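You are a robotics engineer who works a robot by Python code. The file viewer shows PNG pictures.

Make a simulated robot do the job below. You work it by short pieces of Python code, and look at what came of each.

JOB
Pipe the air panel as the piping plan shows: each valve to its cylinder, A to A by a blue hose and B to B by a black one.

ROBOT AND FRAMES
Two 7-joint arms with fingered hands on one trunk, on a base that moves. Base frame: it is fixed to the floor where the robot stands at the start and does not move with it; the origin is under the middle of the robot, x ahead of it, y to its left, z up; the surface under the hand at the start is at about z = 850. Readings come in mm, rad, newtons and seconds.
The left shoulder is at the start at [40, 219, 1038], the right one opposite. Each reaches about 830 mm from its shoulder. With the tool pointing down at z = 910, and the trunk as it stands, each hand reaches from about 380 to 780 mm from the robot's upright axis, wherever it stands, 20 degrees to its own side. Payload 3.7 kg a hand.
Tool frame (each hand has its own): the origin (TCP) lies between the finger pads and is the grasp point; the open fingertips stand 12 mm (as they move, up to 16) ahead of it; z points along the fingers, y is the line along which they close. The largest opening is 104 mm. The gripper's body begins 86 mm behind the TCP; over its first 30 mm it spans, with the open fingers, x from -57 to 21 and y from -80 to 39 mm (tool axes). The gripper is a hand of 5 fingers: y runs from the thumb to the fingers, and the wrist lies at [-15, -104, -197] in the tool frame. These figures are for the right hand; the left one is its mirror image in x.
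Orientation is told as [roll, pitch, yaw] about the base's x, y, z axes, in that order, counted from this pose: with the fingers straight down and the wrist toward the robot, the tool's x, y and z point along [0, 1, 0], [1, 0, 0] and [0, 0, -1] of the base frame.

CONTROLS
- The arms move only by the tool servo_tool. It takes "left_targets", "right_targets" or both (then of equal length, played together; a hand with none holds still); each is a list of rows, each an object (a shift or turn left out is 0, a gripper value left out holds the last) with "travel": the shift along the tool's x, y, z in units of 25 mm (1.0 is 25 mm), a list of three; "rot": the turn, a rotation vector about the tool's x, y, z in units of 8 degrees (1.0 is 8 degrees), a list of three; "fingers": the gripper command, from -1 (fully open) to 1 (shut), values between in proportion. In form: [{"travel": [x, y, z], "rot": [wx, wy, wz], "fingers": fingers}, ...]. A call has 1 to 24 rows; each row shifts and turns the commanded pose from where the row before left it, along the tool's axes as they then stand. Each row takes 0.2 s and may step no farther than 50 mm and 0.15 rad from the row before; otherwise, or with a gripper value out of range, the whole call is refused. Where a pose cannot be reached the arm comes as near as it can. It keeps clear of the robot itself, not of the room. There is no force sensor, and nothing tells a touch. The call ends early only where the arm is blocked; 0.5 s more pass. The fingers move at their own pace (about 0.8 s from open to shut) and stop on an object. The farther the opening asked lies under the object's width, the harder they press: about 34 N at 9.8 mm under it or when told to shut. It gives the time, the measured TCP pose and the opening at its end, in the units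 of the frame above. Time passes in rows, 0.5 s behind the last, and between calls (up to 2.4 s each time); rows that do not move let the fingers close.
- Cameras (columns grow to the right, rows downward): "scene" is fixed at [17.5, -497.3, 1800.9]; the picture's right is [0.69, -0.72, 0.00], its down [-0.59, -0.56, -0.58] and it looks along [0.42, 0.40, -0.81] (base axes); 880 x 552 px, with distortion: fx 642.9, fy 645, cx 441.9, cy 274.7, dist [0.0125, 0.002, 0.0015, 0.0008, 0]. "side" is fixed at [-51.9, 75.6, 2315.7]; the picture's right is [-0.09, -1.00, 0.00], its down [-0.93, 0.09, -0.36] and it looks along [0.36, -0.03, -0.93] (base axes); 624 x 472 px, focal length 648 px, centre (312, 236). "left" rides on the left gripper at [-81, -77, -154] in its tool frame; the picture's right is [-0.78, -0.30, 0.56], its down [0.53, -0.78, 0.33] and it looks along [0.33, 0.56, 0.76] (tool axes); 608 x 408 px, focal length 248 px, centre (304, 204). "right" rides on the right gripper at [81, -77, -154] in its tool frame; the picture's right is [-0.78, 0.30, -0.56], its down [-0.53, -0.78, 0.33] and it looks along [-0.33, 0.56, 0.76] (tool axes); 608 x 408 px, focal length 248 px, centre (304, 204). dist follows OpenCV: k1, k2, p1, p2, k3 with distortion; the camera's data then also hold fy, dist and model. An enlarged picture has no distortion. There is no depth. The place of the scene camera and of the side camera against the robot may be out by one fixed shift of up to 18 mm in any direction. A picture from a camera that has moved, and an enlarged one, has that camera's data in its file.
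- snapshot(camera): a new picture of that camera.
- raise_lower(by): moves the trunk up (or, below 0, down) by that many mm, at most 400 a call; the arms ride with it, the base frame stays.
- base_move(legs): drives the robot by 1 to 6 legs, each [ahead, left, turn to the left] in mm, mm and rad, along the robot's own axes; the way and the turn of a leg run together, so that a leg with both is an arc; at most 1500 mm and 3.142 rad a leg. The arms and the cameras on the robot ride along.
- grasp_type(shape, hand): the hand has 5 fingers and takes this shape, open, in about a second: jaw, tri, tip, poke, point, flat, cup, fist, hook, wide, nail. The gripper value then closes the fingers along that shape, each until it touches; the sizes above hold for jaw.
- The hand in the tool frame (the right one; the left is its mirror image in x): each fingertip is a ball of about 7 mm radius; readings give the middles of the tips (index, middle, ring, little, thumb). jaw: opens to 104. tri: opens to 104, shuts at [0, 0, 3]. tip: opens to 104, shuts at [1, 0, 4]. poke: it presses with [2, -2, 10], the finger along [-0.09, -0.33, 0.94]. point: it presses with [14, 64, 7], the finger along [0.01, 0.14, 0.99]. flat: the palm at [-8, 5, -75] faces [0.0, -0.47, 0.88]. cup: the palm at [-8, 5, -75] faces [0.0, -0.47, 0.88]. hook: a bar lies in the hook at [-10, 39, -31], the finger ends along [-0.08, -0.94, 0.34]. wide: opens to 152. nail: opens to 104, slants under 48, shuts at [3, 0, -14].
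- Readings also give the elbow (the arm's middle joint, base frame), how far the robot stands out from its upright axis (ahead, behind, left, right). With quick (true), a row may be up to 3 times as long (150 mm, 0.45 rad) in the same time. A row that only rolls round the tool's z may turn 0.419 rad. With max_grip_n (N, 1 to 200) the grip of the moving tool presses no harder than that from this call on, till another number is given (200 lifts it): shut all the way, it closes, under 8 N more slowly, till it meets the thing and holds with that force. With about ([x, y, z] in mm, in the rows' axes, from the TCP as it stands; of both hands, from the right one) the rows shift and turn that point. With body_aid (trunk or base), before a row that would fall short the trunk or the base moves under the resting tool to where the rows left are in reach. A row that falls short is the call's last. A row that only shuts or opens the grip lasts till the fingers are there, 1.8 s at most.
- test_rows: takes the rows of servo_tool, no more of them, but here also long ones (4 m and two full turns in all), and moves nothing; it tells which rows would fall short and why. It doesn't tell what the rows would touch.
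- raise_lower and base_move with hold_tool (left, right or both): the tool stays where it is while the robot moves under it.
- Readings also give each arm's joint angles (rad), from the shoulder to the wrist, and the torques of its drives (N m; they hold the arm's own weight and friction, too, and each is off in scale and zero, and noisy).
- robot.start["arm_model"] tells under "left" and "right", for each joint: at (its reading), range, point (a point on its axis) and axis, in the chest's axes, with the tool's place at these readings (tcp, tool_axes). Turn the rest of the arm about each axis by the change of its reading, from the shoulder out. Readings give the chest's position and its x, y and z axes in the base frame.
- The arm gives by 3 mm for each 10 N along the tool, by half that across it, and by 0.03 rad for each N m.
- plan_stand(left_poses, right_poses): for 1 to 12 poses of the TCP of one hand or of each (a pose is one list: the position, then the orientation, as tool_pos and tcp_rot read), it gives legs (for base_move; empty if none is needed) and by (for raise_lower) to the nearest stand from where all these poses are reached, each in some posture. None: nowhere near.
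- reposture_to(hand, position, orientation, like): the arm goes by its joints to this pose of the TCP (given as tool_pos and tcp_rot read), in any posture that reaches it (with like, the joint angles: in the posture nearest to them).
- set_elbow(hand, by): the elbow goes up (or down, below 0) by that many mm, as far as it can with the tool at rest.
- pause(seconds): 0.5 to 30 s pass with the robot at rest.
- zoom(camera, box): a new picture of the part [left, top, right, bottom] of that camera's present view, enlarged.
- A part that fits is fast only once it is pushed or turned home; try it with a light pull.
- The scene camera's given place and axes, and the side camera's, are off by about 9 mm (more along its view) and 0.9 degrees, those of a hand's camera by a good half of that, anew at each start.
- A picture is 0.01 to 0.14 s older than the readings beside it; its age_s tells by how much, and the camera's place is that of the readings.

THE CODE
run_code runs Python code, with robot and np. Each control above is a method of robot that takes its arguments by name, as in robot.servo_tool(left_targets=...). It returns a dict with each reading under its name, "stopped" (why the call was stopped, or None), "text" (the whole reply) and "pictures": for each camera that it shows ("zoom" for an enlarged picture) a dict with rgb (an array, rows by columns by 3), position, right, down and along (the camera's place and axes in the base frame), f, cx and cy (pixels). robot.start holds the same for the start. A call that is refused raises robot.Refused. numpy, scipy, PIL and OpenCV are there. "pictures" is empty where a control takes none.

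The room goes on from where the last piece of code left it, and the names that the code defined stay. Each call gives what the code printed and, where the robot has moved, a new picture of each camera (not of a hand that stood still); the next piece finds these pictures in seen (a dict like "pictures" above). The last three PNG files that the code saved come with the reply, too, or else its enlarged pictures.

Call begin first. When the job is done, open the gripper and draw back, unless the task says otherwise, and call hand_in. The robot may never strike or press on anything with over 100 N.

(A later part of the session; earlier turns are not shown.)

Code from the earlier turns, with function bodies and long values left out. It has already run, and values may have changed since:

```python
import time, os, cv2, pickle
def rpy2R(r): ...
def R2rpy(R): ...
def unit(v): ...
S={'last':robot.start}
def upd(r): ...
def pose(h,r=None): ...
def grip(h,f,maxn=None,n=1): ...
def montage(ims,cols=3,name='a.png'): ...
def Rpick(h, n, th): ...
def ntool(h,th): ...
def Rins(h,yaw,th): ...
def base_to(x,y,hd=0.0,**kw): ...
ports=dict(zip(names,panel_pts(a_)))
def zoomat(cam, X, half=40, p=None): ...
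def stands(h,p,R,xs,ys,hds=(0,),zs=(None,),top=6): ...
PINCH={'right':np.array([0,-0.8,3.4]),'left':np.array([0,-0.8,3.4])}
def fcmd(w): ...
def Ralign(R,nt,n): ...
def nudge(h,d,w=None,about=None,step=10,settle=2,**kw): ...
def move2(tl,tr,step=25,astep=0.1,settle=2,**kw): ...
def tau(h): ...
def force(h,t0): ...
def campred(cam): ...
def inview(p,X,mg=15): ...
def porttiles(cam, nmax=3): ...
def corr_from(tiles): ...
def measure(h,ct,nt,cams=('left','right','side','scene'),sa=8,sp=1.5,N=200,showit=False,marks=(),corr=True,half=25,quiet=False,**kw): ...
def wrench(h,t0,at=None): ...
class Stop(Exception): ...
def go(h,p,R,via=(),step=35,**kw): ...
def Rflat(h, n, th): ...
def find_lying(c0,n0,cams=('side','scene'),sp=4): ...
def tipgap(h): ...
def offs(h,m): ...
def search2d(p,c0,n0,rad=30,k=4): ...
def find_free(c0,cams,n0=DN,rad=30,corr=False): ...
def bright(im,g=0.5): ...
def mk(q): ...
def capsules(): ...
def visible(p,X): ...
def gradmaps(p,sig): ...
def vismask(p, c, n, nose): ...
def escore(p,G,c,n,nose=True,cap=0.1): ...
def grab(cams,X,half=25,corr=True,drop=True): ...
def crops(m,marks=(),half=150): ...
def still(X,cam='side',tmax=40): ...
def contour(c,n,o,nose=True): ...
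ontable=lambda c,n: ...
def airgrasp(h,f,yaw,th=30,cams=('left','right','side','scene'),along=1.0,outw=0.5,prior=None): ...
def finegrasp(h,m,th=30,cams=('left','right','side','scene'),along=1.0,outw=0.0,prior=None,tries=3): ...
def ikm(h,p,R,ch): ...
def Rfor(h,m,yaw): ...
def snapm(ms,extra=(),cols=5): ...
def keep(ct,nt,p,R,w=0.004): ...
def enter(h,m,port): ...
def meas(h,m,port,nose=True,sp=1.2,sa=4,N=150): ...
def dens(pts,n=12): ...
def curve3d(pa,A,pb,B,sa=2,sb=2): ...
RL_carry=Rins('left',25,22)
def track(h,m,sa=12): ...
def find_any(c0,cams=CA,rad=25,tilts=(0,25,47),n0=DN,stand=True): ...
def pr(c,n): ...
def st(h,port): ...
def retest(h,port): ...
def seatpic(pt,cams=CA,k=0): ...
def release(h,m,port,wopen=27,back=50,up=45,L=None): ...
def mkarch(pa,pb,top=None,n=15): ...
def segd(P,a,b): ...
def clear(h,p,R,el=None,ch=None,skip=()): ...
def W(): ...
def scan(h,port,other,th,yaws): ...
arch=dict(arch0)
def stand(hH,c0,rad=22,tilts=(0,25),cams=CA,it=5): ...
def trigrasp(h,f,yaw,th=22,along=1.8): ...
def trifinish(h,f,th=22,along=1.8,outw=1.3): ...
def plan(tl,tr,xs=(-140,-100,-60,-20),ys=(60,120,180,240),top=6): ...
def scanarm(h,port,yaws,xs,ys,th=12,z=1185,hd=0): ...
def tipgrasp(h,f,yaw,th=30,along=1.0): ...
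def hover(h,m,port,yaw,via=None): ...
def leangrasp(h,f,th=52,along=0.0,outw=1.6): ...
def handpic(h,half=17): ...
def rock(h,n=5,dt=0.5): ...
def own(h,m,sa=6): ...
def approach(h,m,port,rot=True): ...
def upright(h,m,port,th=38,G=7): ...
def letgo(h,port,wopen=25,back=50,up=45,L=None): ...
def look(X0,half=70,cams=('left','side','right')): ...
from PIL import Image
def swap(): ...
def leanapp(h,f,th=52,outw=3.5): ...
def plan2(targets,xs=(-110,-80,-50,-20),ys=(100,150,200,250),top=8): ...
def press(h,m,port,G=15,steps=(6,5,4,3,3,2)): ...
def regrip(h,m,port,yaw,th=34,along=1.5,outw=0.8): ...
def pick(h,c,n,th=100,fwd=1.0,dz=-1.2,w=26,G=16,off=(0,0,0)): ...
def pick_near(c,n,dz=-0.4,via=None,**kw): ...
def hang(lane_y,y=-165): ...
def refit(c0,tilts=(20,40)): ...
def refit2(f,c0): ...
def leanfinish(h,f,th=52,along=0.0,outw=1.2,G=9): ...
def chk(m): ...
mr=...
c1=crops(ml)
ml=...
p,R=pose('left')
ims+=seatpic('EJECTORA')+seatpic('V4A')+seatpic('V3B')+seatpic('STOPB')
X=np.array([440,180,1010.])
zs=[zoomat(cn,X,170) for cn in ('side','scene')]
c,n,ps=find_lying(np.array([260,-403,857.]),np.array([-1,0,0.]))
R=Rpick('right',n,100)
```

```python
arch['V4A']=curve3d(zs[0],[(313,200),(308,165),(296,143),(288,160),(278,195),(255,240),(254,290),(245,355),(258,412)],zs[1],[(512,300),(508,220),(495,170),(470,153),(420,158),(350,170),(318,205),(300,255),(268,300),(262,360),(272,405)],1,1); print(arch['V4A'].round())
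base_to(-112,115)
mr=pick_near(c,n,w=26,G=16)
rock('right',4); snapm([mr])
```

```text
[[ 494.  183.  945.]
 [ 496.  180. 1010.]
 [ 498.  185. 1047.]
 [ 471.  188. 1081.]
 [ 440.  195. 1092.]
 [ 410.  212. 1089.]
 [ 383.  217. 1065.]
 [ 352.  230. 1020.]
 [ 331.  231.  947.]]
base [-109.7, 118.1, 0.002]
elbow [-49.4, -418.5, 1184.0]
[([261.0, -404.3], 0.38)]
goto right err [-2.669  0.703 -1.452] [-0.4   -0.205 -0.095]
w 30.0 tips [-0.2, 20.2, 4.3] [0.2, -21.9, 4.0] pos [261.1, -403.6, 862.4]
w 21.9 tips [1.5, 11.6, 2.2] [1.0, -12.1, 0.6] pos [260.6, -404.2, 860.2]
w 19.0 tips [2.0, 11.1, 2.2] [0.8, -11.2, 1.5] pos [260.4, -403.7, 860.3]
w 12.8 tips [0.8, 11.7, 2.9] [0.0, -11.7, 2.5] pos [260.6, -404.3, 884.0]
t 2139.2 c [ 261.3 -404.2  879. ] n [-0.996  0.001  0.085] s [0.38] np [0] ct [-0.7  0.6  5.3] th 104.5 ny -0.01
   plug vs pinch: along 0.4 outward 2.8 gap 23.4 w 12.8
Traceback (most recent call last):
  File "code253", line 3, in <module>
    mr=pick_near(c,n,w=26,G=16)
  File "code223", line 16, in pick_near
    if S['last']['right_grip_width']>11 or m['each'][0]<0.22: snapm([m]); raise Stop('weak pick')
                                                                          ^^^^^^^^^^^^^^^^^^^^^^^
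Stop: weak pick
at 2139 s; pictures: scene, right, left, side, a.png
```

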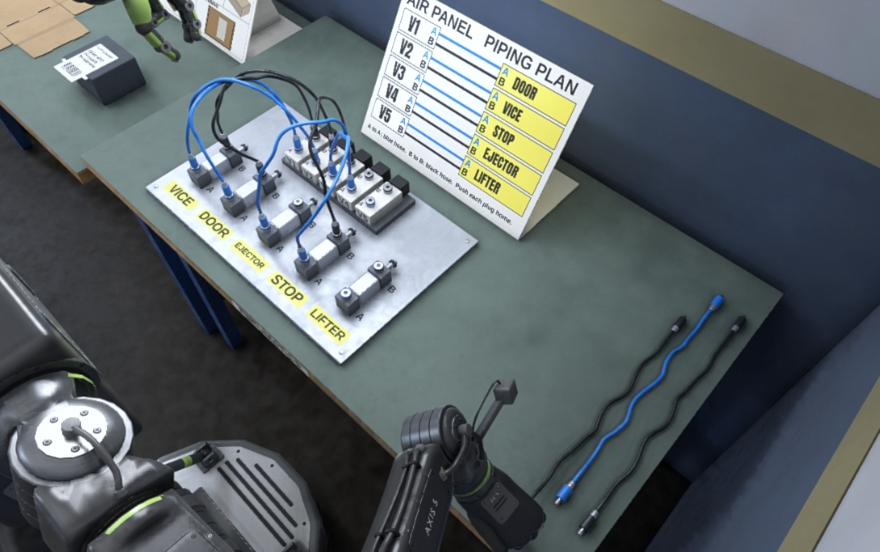

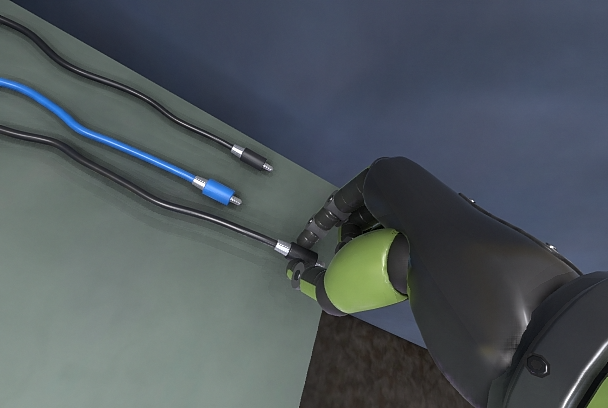

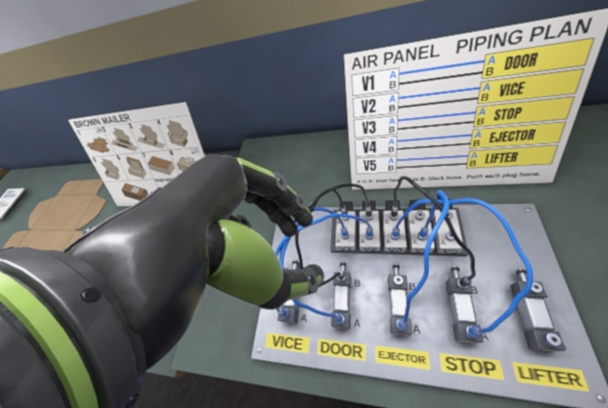

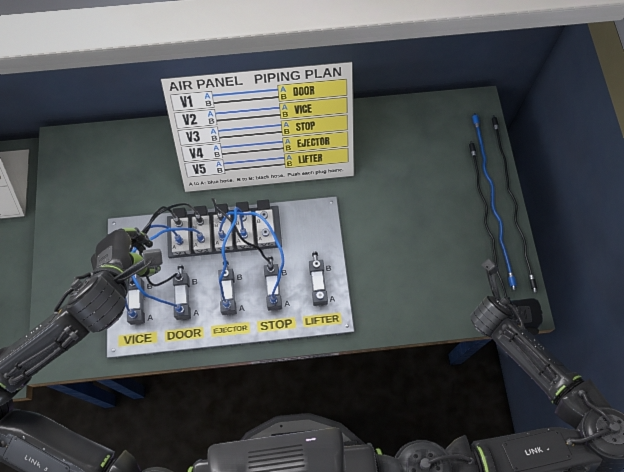

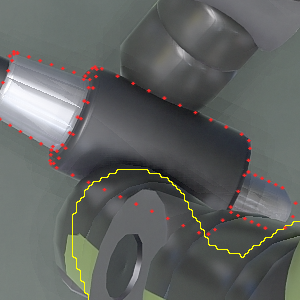

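```python
nudge('right',np.array([0,0,-20.]),step=6); grip('right',fcmd(21),maxn=10)
nudge('right',np.array([0,0,25.]),step=8)
c,n,ps=find_lying(np.array([261,-404.2,857.]),np.array([-1,0,0.]),cams=('right',),sp=1.5)
pick('right',c,n,100,dz=-0.2,w=21,G=16)
mr=measure('right',PINCH['right']+[0,0,1.5],ntool('right',103),cams=('right',),corr=False,sp=2,sa=8,N=400); offs('right',mr)
rock('right',4); snapm([mr])
```

```text
[([263.0, -403.0], 0.37)]
[([262.3, -403.9], 0.38)]
goto right err [-0.682  0.34   0.148] [-0.055 -0.089  0.017]
w 19.1 tips [0.5, 13.8, 2.4] [-0.4, -14.4, 2.4] pos [259.8, -404.1, 861.9]
w 1.9 tips [-0.7, 12.5, 5.8] [-0.1, -11.6, 4.2] pos [260.3, -405.5, 862.5]
w 4.6 tips [0.4, 10.3, 4.8] [-0.4, -11.0, 3.5] pos [260.7, -405.2, 862.1]
w 5.3 tips [0.5, 10.9, 5.9] [0.9, -12.1, 3.2] pos [261.2, -403.5, 884.8]
t 2150.7 c [ 262.4 -403.6  880.8] n [-0.997  0.006  0.077] s [0.35] np [0] ct [0.3 0.2 6. ] th 104.4 ny -0.03
   plug vs pinch: along -0.0 outward 1.5 gap 23.2 w 5.3
diff [4.5, 2.5, 4.7] thumb x [np.float64(0.9), np.float64(0.9), np.float64(0.9), np.float64(0.9)] w [np.float64(5.3), np.float64(5.3), np.float64(5.3), np.float64(5.3)]
at 2153 s; pictures: scene, right, side, a.png
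```

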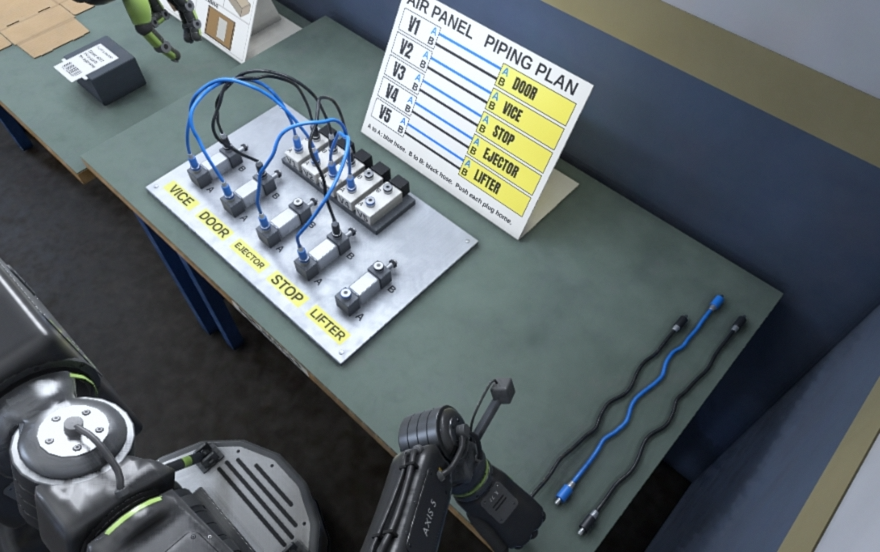

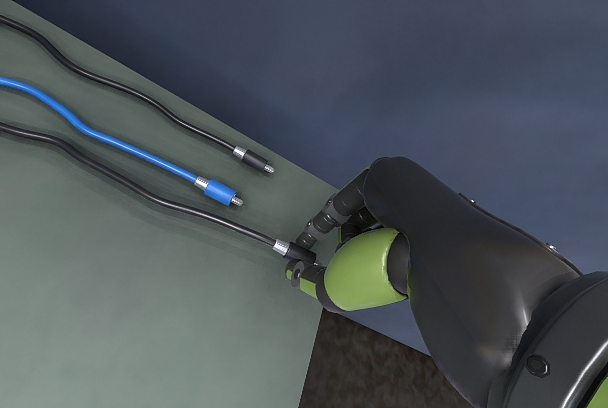

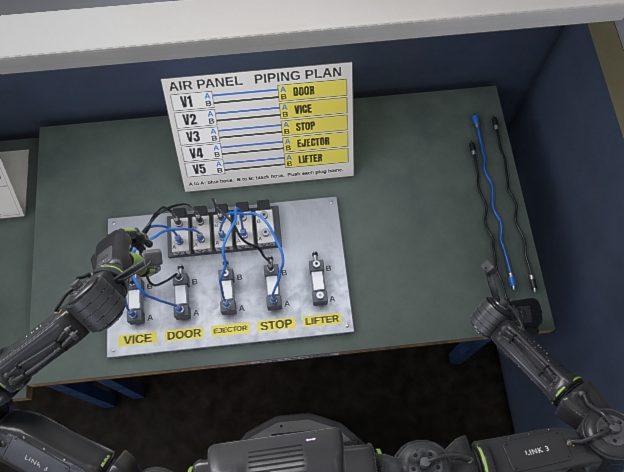

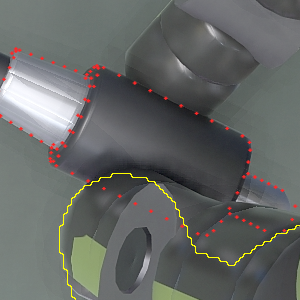

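```python
def hang(lane_y,y=-165,x0=385):
    go('right',np.array([x0,lane_y,1050.]),Rins('right',-85,-5),step=25); W()
    if S['last']['right_grip_width']<1.5: raise Stop('lost')
    go('right',np.array([400,lane_y,1260.]),Rins('right',-80,-8),step=22)
    go('right',np.array([400,lane_y,1325.]),Rins('right',-75,-8),step=6); W(); print('elbow',S['last']['right_elbow'])
    if S['last']['right_grip_width']<1.5: raise Stop('lost')
    go('right',np.array([430,y,1325.]),rpy2R([-0.05,0,0]),step=7,astep=0.05); W(); print('elbow',S['last']['right_elbow'])
    go('right',np.array([430,y,1305.]),rpy2R([-0.05,0,0]),step=4)
grip('right',1,maxn=14)
hang(-385,x0=305)
grip('left',fcmd(32),maxn=15)
go('left',np.array([385,-30,985.]),RL_carry,via=[(np.array([360,-10,1200.]),RL_carry)])
W()
```

```text
w 30.5 5.3
w 30.5 5.2
elbow [138.1, -261.7, 1369.5]
w 30.5 5.9
elbow [114.8, -296.1, 1355.1]
w 32.1 6.0
at 2178 s; pictures: scene, right, left, side
```

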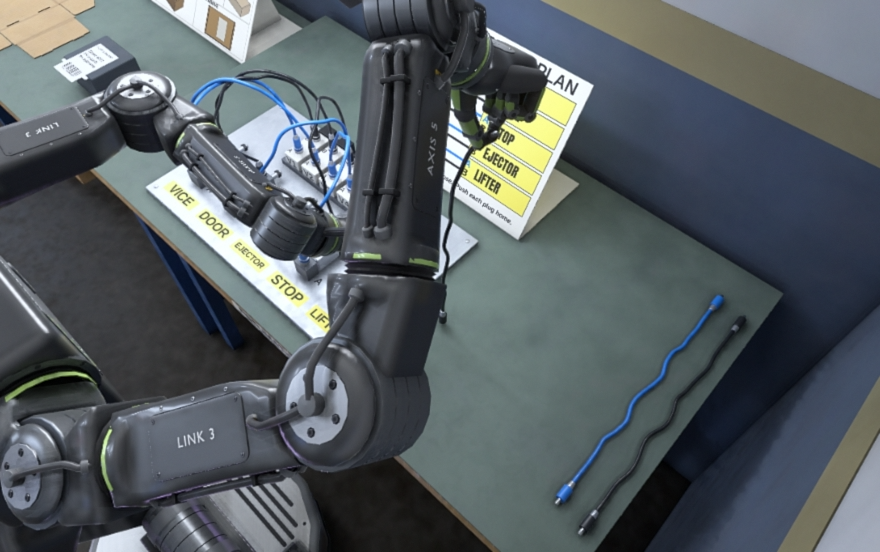

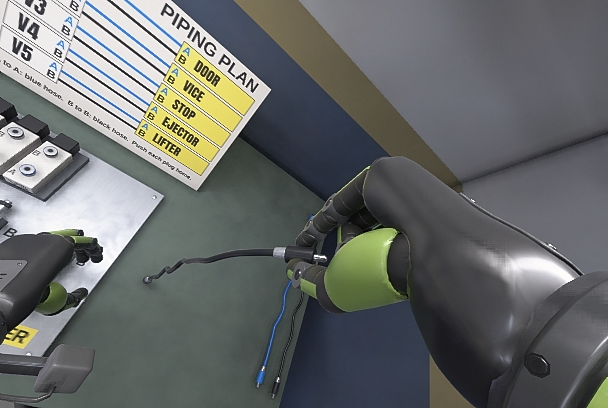

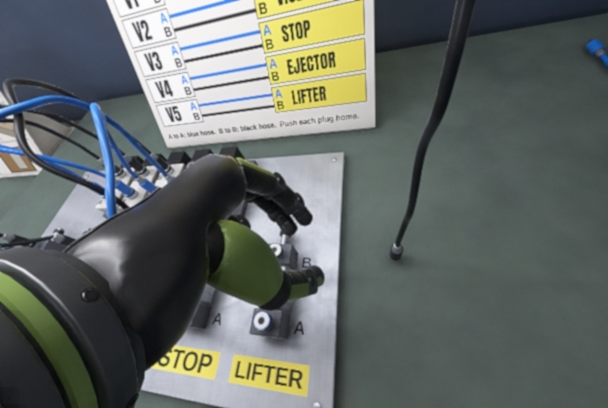

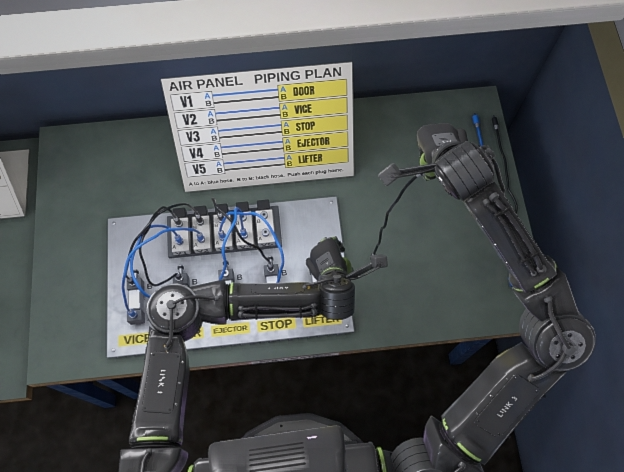

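```python
go('left',np.array([390,-64,932.]),RL_carry,step=15)
f=stand('right',np.array([424,-108,871.]))
ml=trigrasp('left',f,yaw=25,along=1.2)
montage(S['pre']+crops(ml),4)
```

```text
free plug [ 423.5 -116.   870.2] [-0.01   0.015 -1.   ] 0.33 tilt 1 nose z 850.2
t 2186.2 c [ 421.2 -116.5  869.7] n [-0.049 -0.024 -0.999] s [0.37] np [0] ct [-0.9  1.   6.4] th 21.7 ny -0.05
target [-0.8  0.5  5.1]
t 2192.7 c [ 420.3 -115.7  869.7] n [ 0.041 -0.142 -0.989] s [0.26] np [0] ct [0.2 0.7 5.8] th 13.3 ny -0.02
[[-9.1, 9.7, 4.0], [8.7, 8.4, 4.5], [-0.3, -10.4, 2.7]] 5.2
at 2193 s; pictures: scene, left, side, a.png
```

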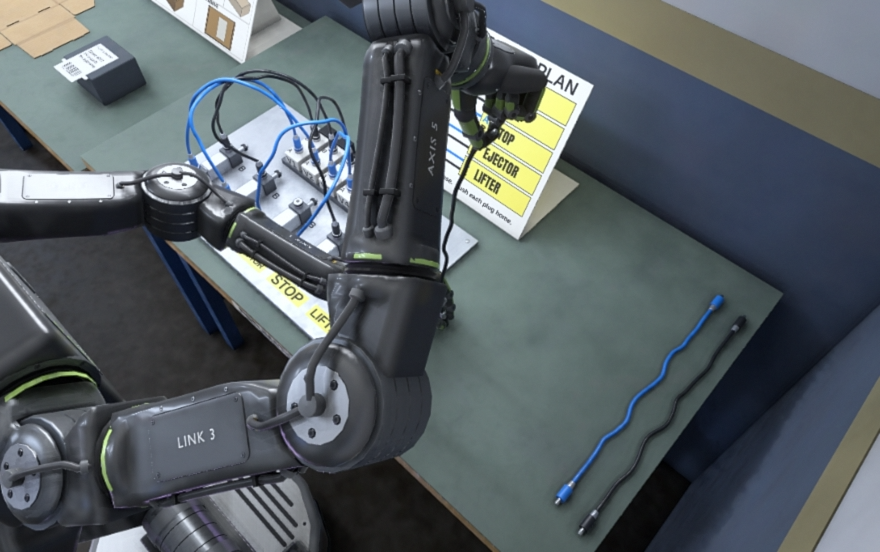

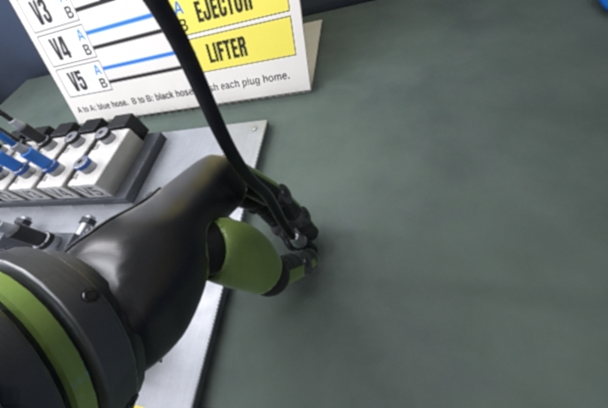

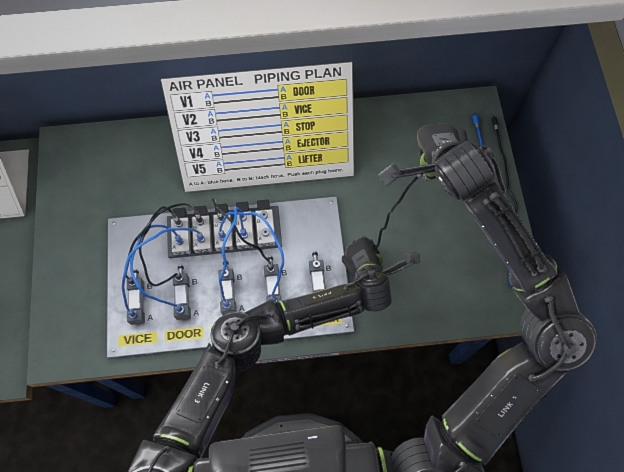

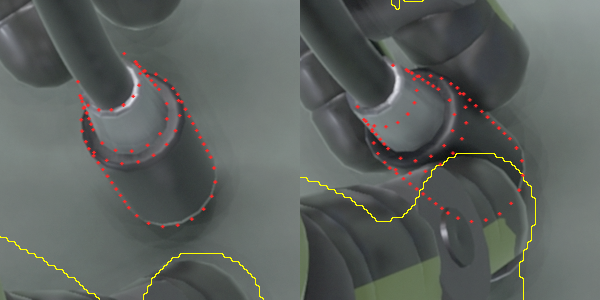

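```python
swap()
ml=own('left',ml)
go('left',np.array([398,12,1167.]),Rins('left',-25,0),step=6)
go('right',np.array([420,-230,940.]),Rins('right',0,20),step=15)
f=find_any(np.array([419,-163,868.]),rad=18,tilts=(33,)); f=refit2(f,f['c']); snapm([f])
```

```text
move2 err [ 0.8  1.  -1.2] [ 0.3 -3.5  0.4]
w 6.1 6.0
move2 err [-1.   0.4 -0.7] [-0.1  3.4 -2. ]
w 5.3 6.0
move2 err [-0.2 -0.4  1.8] [-2.5  0.8  1.4]
w 5.3 6.0
move2 err [1.8 1.5 0. ] [ 1.  -0.1 -1. ]
w 4.6 0.0
left t 2208.3 ct [0.8 0.8 5.7] th 14 ny -0.17 [0.39] w 3.4 thumb [0.7, -10.5, 2.8]
free plug [ 401.1 -149.5  865.2] [ 0.41  -0.476 -0.778] 0.22 tilt 39 nose z 849.6
[ 401.049 -149.53   865.321] [ 0.41  -0.476 -0.778] 0.24 tilt 39 dir 41
at 2213 s; pictures: scene, right, left, side, a.png
```

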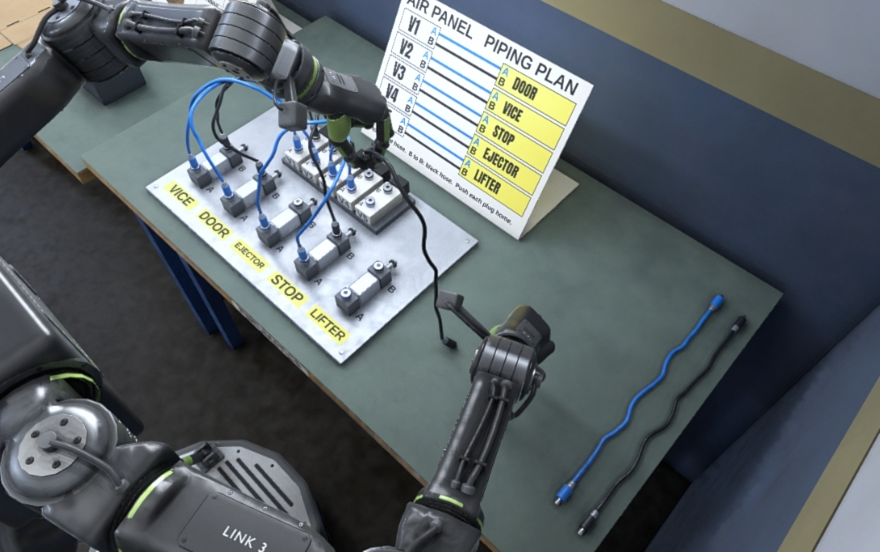

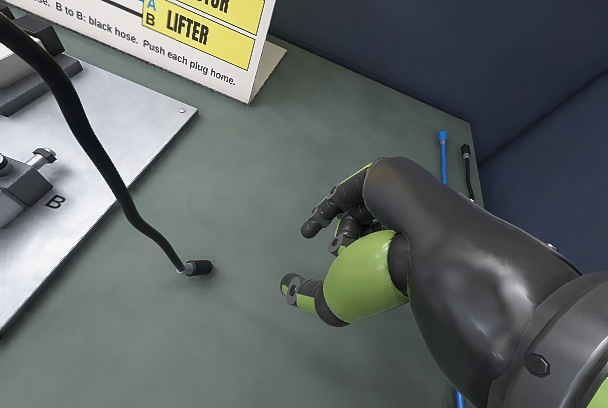

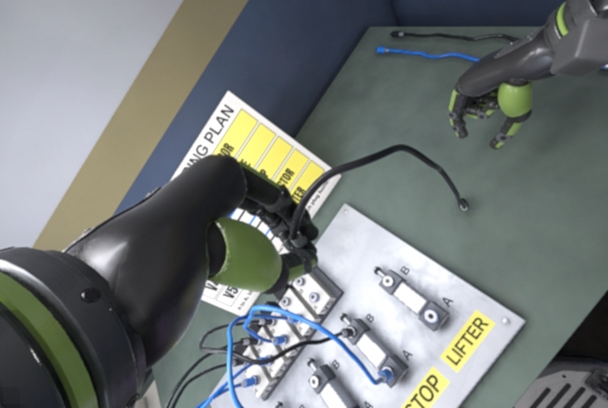

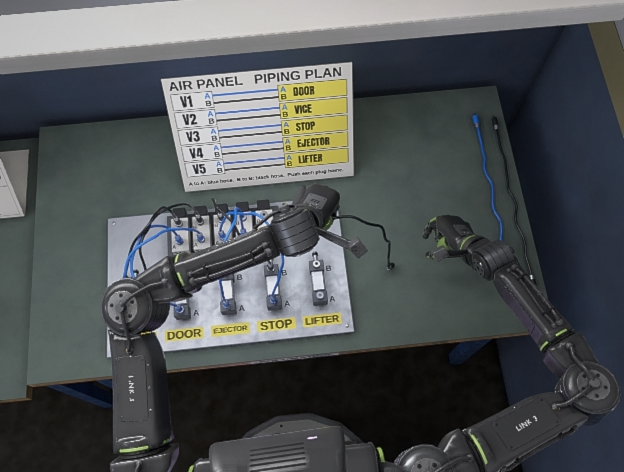

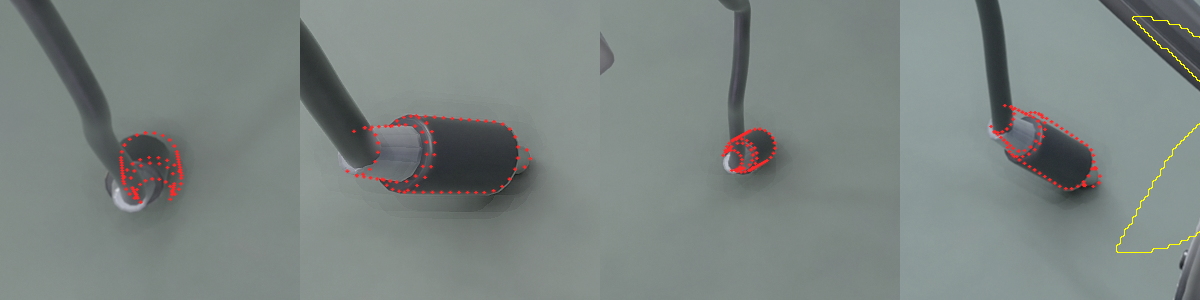

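```python
def relean(cguess,zL=1205):
    go('left',np.array([398,-20,zL*1.0]),Rins('left',-25,0),step=6); upd(robot.pause(seconds=4))
    f=find_any(np.array(cguess,float),rad=25,tilts=(0,20),stand=False); zn=(f['c']+f['n']*20)[2]
    if zn<851.5:
        nudge('left',np.array([0,0,12.]),step=4); upd(robot.pause(seconds=3)); f=find_any(f['c']+[0,0,6],rad=20,tilts=(0,20),stand=False); zn=(f['c']+f['n']*20)[2]
    nudge('left',np.array([0,3,-(zn-848.5)]),step=3); c0=np.array([f['c'][0],f['c'][1]+3,868.]); d=np.array([0,22,-10.])
    for k in range(6):
        nudge('left',d,step=3); upd(robot.pause(seconds=1))
        f=find_any(c0,rad=13,tilts=(0,30)); tl=f['tilt']
        if tl>15: f=refit2(f,f['c']); tl=np.degrees(np.arccos(-f['n'][2]))
        c0=f['c']
        if tl>28: break
        d=np.array([np.clip(f['n'][0]*25,-5,5),10 if tl<12 else 5,-4.5 if tl<12 else -2.5])
    return f
f=relean([405,-150,880]); ml=own('left',ml); snapm([f,ml])
```

```text
free plug [ 381.  -153.3  883.7] [ 0.003 -0.005 -1.   ] 0.38 tilt 0 nose z 863.7
free plug [ 377.4 -147.7  870.8] [ 0.077 -0.234 -0.969] 0.29 tilt 14 nose z 851.5
free plug [ 377.5 -147.6  870.8] [ 0.075 -0.263 -0.962] 0.31 tilt 16 nose z 851.5
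[ 377.704 -147.821  869.304] [ 0.078 -0.264 -0.961] 0.29 tilt 16 dir 16
free plug [ 377.5 -147.7  870.6] [ 0.078 -0.267 -0.96 ] 0.32 tilt 16 nose z 851.3
[ 377.679 -147.848  869.29 ] [ 0.08  -0.265 -0.961] 0.3 tilt 16 dir 17
free plug [ 377.2 -147.8  871.4] [ 0.07  -0.253 -0.965] 0.28 tilt 15 nose z 852.1
[ 377.624 -147.827  869.335] [ 0.077 -0.265 -0.961] 0.26 tilt 16 dir 16
free plug [ 377.9 -147.7  869.9] [ 0.031 -0.263 -0.964] 0.28 tilt 15 nose z 850.6
[ 377.778 -147.386  869.554] [ 0.092 -0.273 -0.958] 0.27 tilt 17 dir 19
free plug [ 377.4 -147.7  870.9] [ 0.088 -0.261 -0.961] 0.31 tilt 16 nose z 851.7
[ 377.551 -147.898  869.771] [ 0.084 -0.26  -0.962] 0.3 tilt 16 dir 18
left t 2234.4 ct [1.  0.4 6. ] th 14 ny -0.17 [0.37] w 4.7 thumb [-0.9, -11.0, 3.1]
at 2235 s; pictures: scene, left, side, a.png
```

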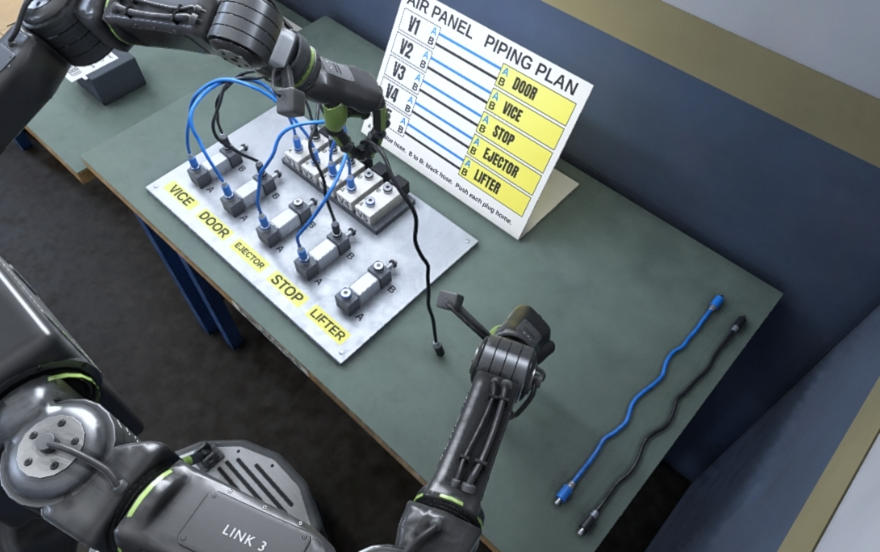

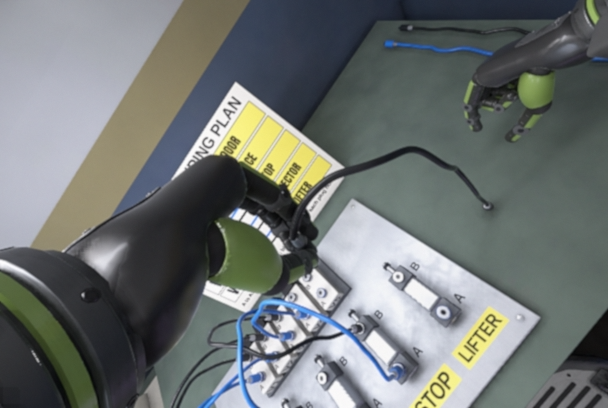

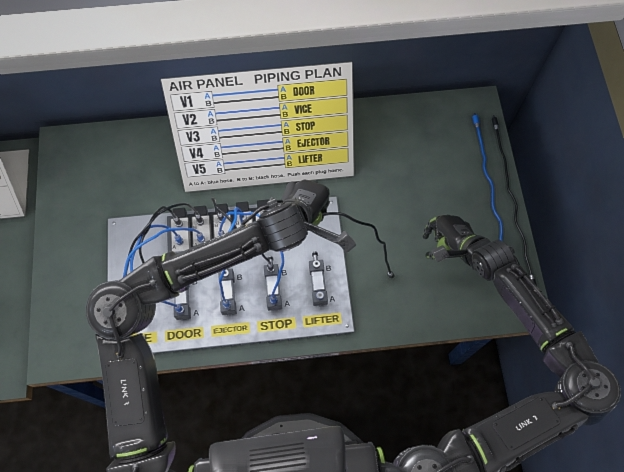

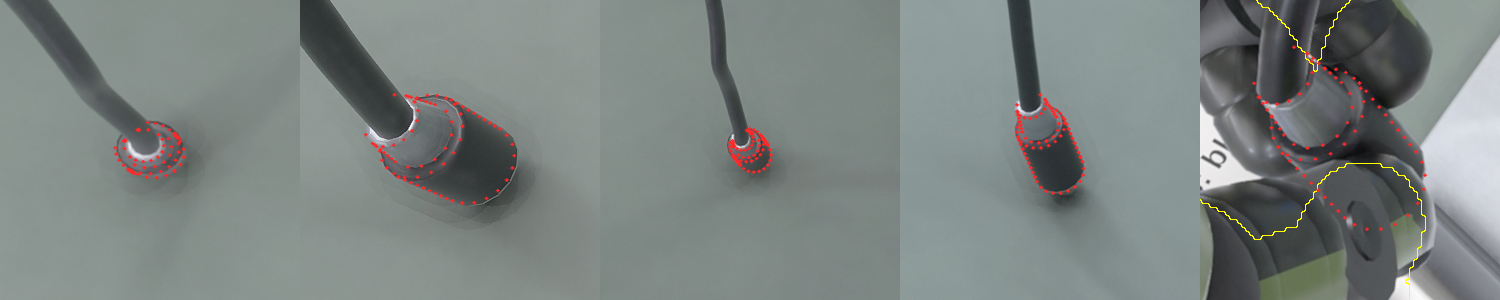

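```python
for k in range(4):
    nudge('left',np.array([0,2,-4.]),step=2); upd(robot.pause(seconds=1))
    f=find_any(f['c'],rad=13,tilts=(15,33)); f=refit2(f,f['c']); tl=np.degrees(np.arccos(-f['n'][2]))
    if tl>27: break
snapm([f]); print(pose('left')[0])
```

```text
free plug [ 381.4 -137.6  865.4] [-0.075 -0.73  -0.679] 0.28 tilt 47 nose z 851.8
[ 381.543 -137.812  863.993] [-0.077 -0.722 -0.687] 0.28 tilt 47 dir -6
[ 409.4   31.8 1163.5]
at 2238 s; pictures: scene, left, side, a.png
```

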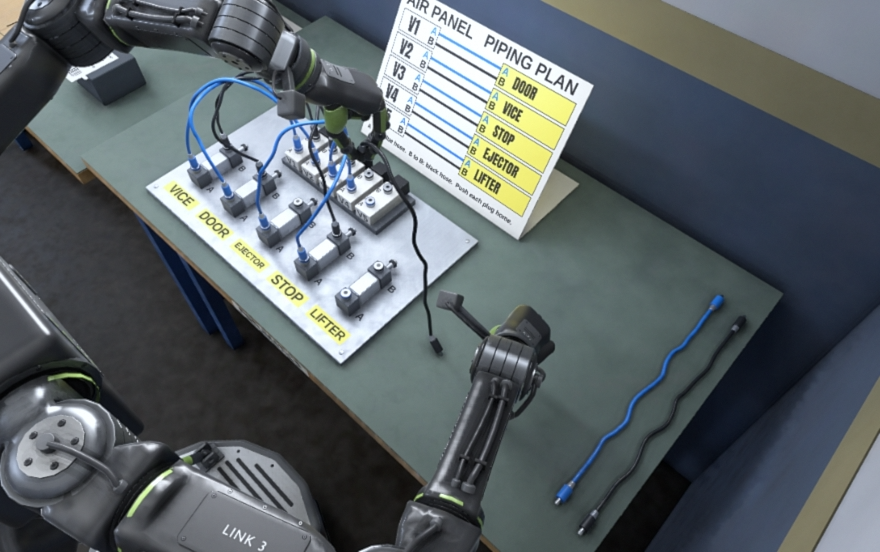

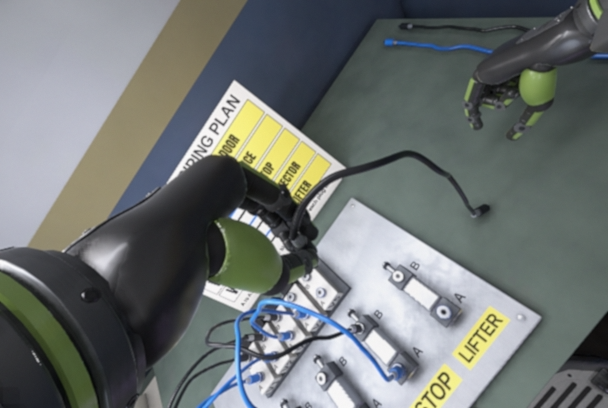

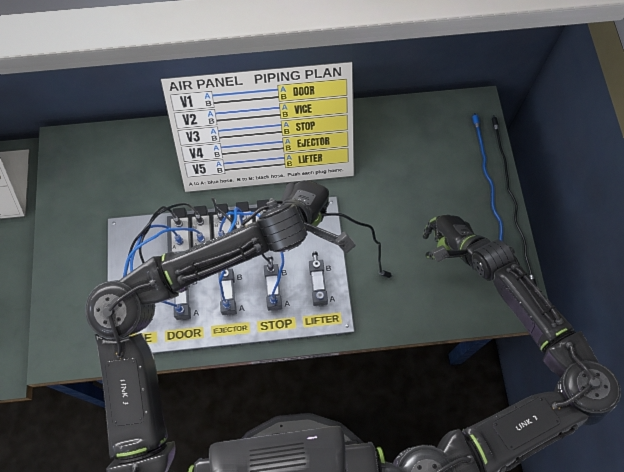

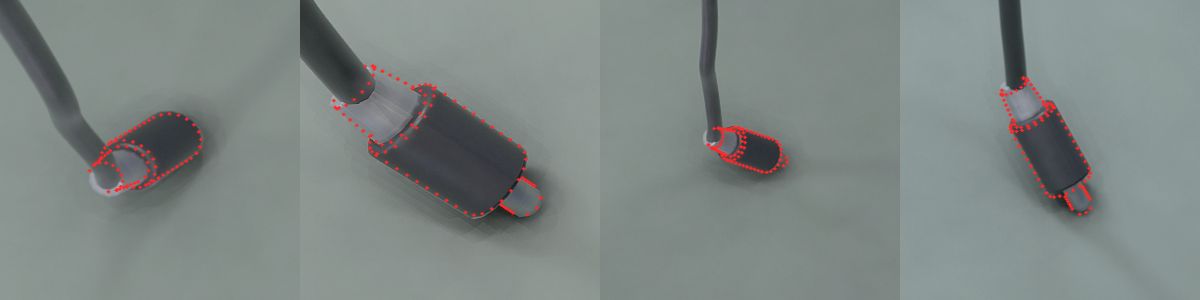

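```python
nudge('left',np.array([-5,0,5.]),step=2); upd(robot.pause(seconds=1.5))
f=find_any(f['c'],rad=13,tilts=(20,40)); f=refit2(f,f['c']); snapm([f])
```

```text
free plug [ 382.5 -139.6  867.5] [-0.124 -0.618 -0.776] 0.25 tilt 39 nose z 851.9
[ 382.703 -139.761  865.321] [-0.129 -0.628 -0.767] 0.29 tilt 40 dir -12
at 2241 s; pictures: scene, left, side, a.png
```

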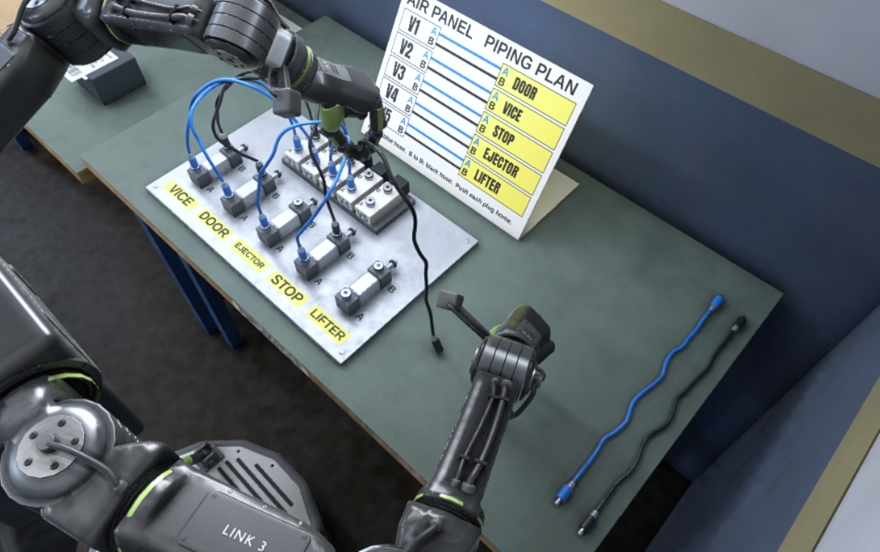

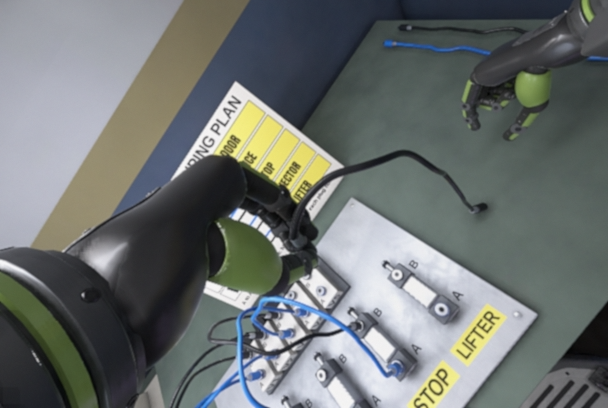

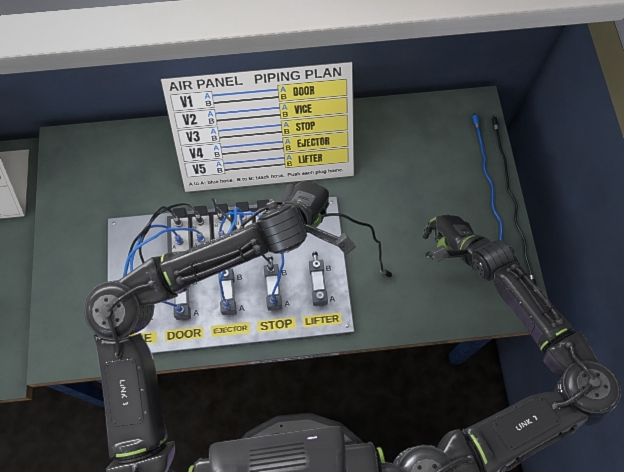

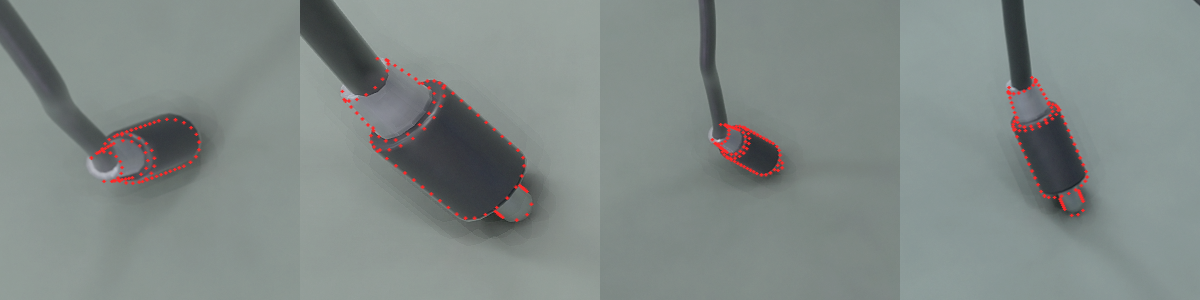

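```python
def leanapp(h,f,th=52,outw=1.4,yawmin=-2):
    nt=ntool(h,th); out=unit(np.cross([0,1,0],nt))*(1 if h=='right' else -1)
    R=Rpick(h,f['n'],th); r=np.degrees(R2rpy(R))
    if r[2]<yawmin: R=Ralign(Rins(h,yawmin,r[0]),nt,f['n'])
    tg=np.array([0,-0.5,3.4])+outw*out
    print('rpy',np.degrees(R2rpy(R)).round(0)); pp=f['c']-R@tg
    go(h,pp,R,via=[(pp-R[:,2]*30,R),(pp-R[:,2]*15,R)],step=14)
    grip(h,fcmd(21),maxn=5)
leanapp('right',f,th=52,outw=1.4)
mr=leanfinish('right',f,th=52,outw=1.1,G=9)
nudge('right',np.array([0,0,18.]),step=6); mr=chk(mr)
move2((np.array([360,30,1165.]),Rins('left',-15,8)),(np.array([410,-132,960.]),Rins('right',8,32)),step=15); mr=chk(mr)
move2((np.array([310,15,1165.]),Rins('left',0,15)),(np.array([420,-130,1020.]),Rins('right',20,46)),step=15); mr=chk(mr); ml=own('left',ml)
snapm([mr,ml])
plan2([('right',ports['V4B']+[0,0,42],Rins('right',45,50)),('right',ports['V4B']+[0,0,8],Rins('right',45,38)),('left',np.array([335,225,1150.]),Rins('left',15,15)),('left',ports['EJECTORB']+[0,0,10],Rins('left',0,14))],xs=(-80,-50,-20),ys=(150,190,230,270),top=4)
```

```text
rpy [12.  5. -6.]
t 2244.8 c [ 386.5 -134.1  864.4] n [-0.1   -0.679 -0.727] s [0.33] np [0] ct [4.8 2.  5.4] th 56.0 ny 0.03
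t 2248.5 c [ 387.1 -139.4  866.6] n [-0.284 -0.449 -0.847] s [0.16] np [0] ct [-1.8  1.1  0.2] th 41.5 ny -0.17
Traceback (most recent call last):
  File "code261", line 10, in <module>
    mr=leanfinish('right',f,th=52,outw=1.1,G=9)
  File "code243", line 5, in leanfinish
    if m['each'][0]<0.27: montage(crops(m),4); raise Stop('poor fit before closing')
                                               ^^^^^^^^^^^^^^^^^^^^^^^^^^^^^^^^^^^^^
Stop: poor fit before closing
at 2249 s; pictures: scene, right, side, a.png
```

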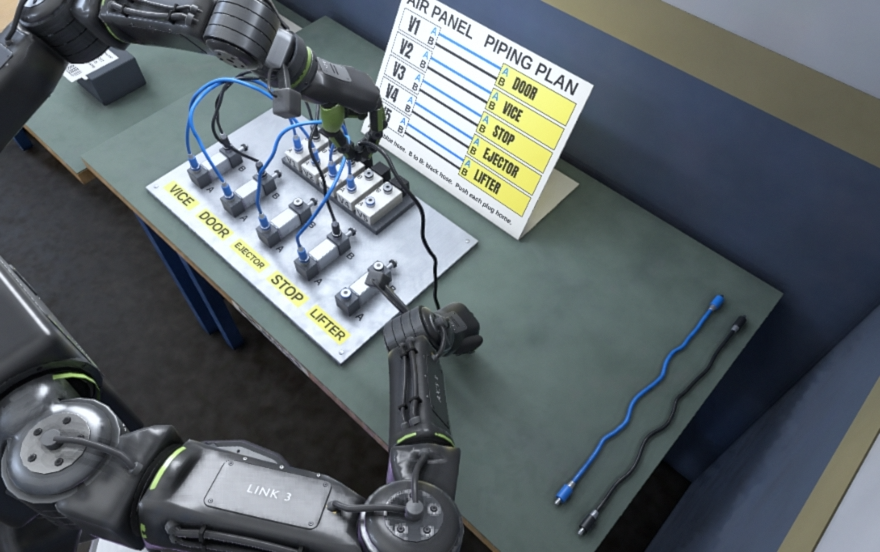

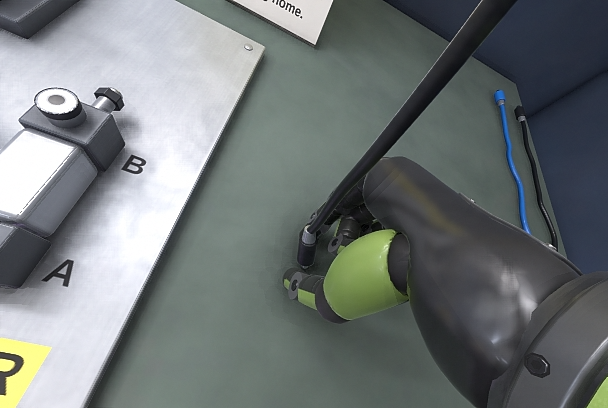

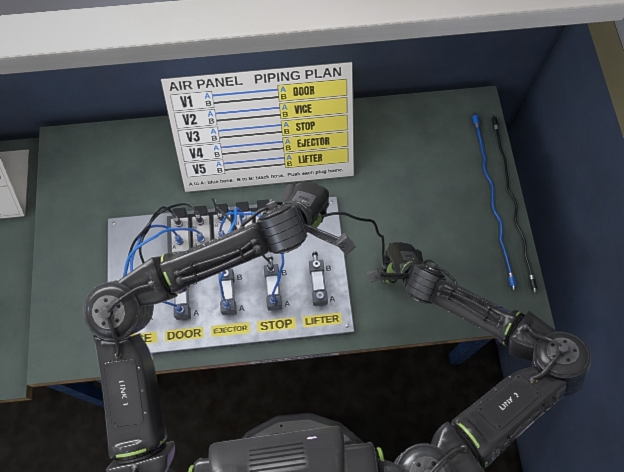

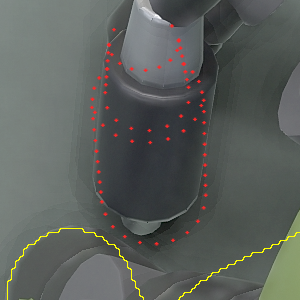

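```python
grip('right',fcmd(32),maxn=10)
p,R=pose('right'); go('right',np.array([400,-230,940.]),Rins('right',0,20),via=[(p+[0,-25,15],R)],step=10); upd(robot.pause(seconds=3))
f=find_any(np.array([388,-142,867.]),rad=16,tilts=(0,20,40)); snapm([f])
```

```text
free plug [ 406.7 -134.3  866.1] [-0.546 -0.236 -0.804] 0.28 tilt 37 nose z 850.0
at 2259 s; pictures: scene, right, side, a.png
```

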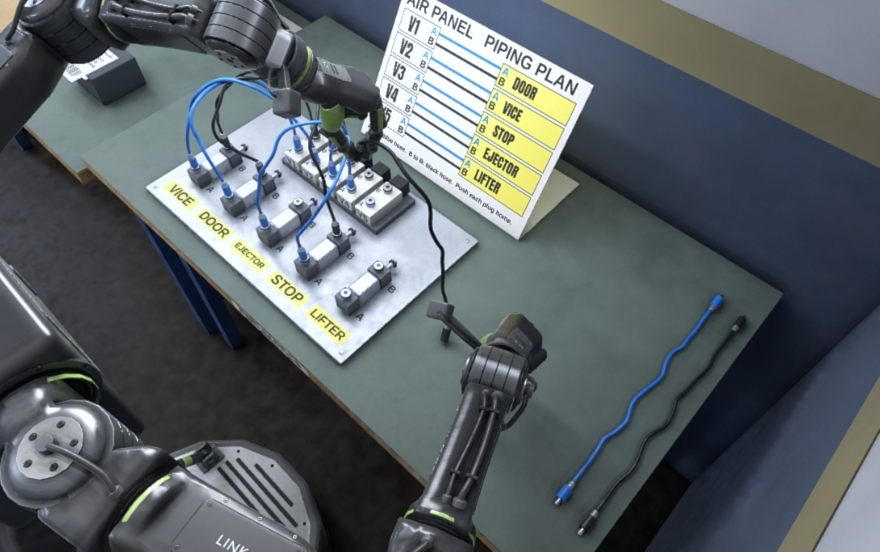

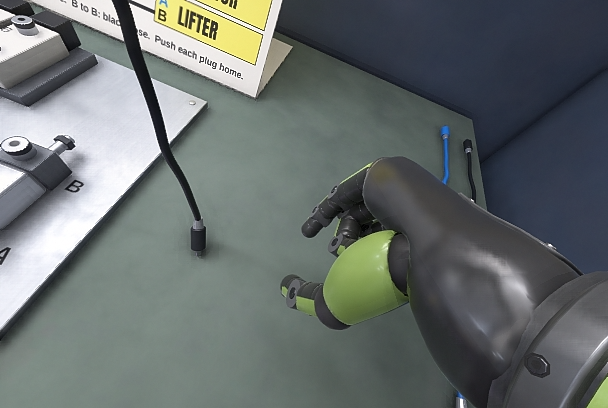

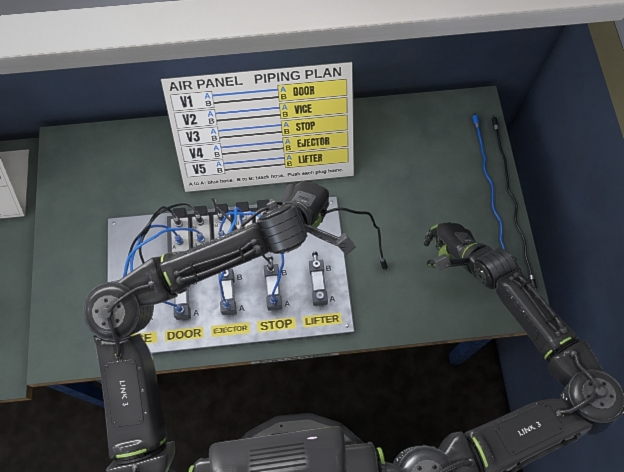

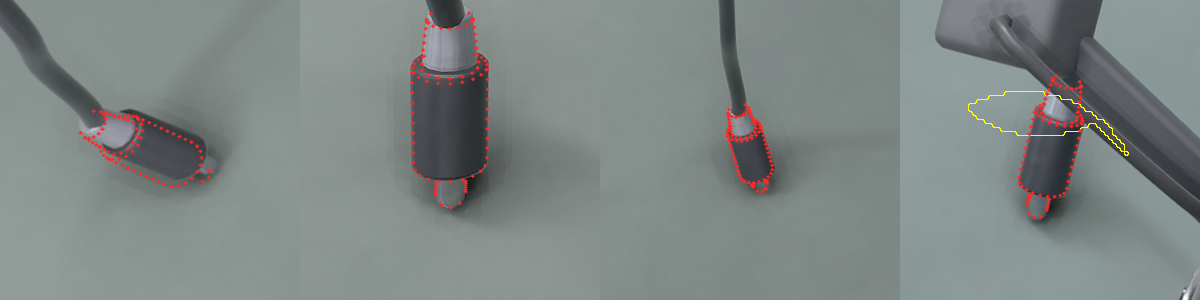

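```python
go('right',np.array([420,-235,940.]),Rins('right',0,20),step=10)
go('left',np.array([400,-18,1200.]),Rins('left',-25,0),step=4)
c0=np.array([405,-152,879.])
for k in range(4):
    upd(robot.pause(seconds=2.3)); f=find_any(c0,rad=25,tilts=(0,),stand=False); c0=f['c']
snapm([f])
```

```text
free plug [ 415.8 -148.8  876. ] [-0.024  0.003 -1.   ] 0.40 tilt 1 nose z 856.0
free plug [ 416.9 -149.   875.9] [-0.018  0.005 -1.   ] 0.39 tilt 1 nose z 855.9
free plug [ 417.  -148.6  875.6] [-0.02   0.005 -1.   ] 0.39 tilt 1 nose z 855.6
free plug [ 417.  -148.4  875.5] [-0.019  0.004 -1.   ] 0.39 tilt 1 nose z 855.5
at 2273 s; pictures: scene, right, left, side, a.png
```

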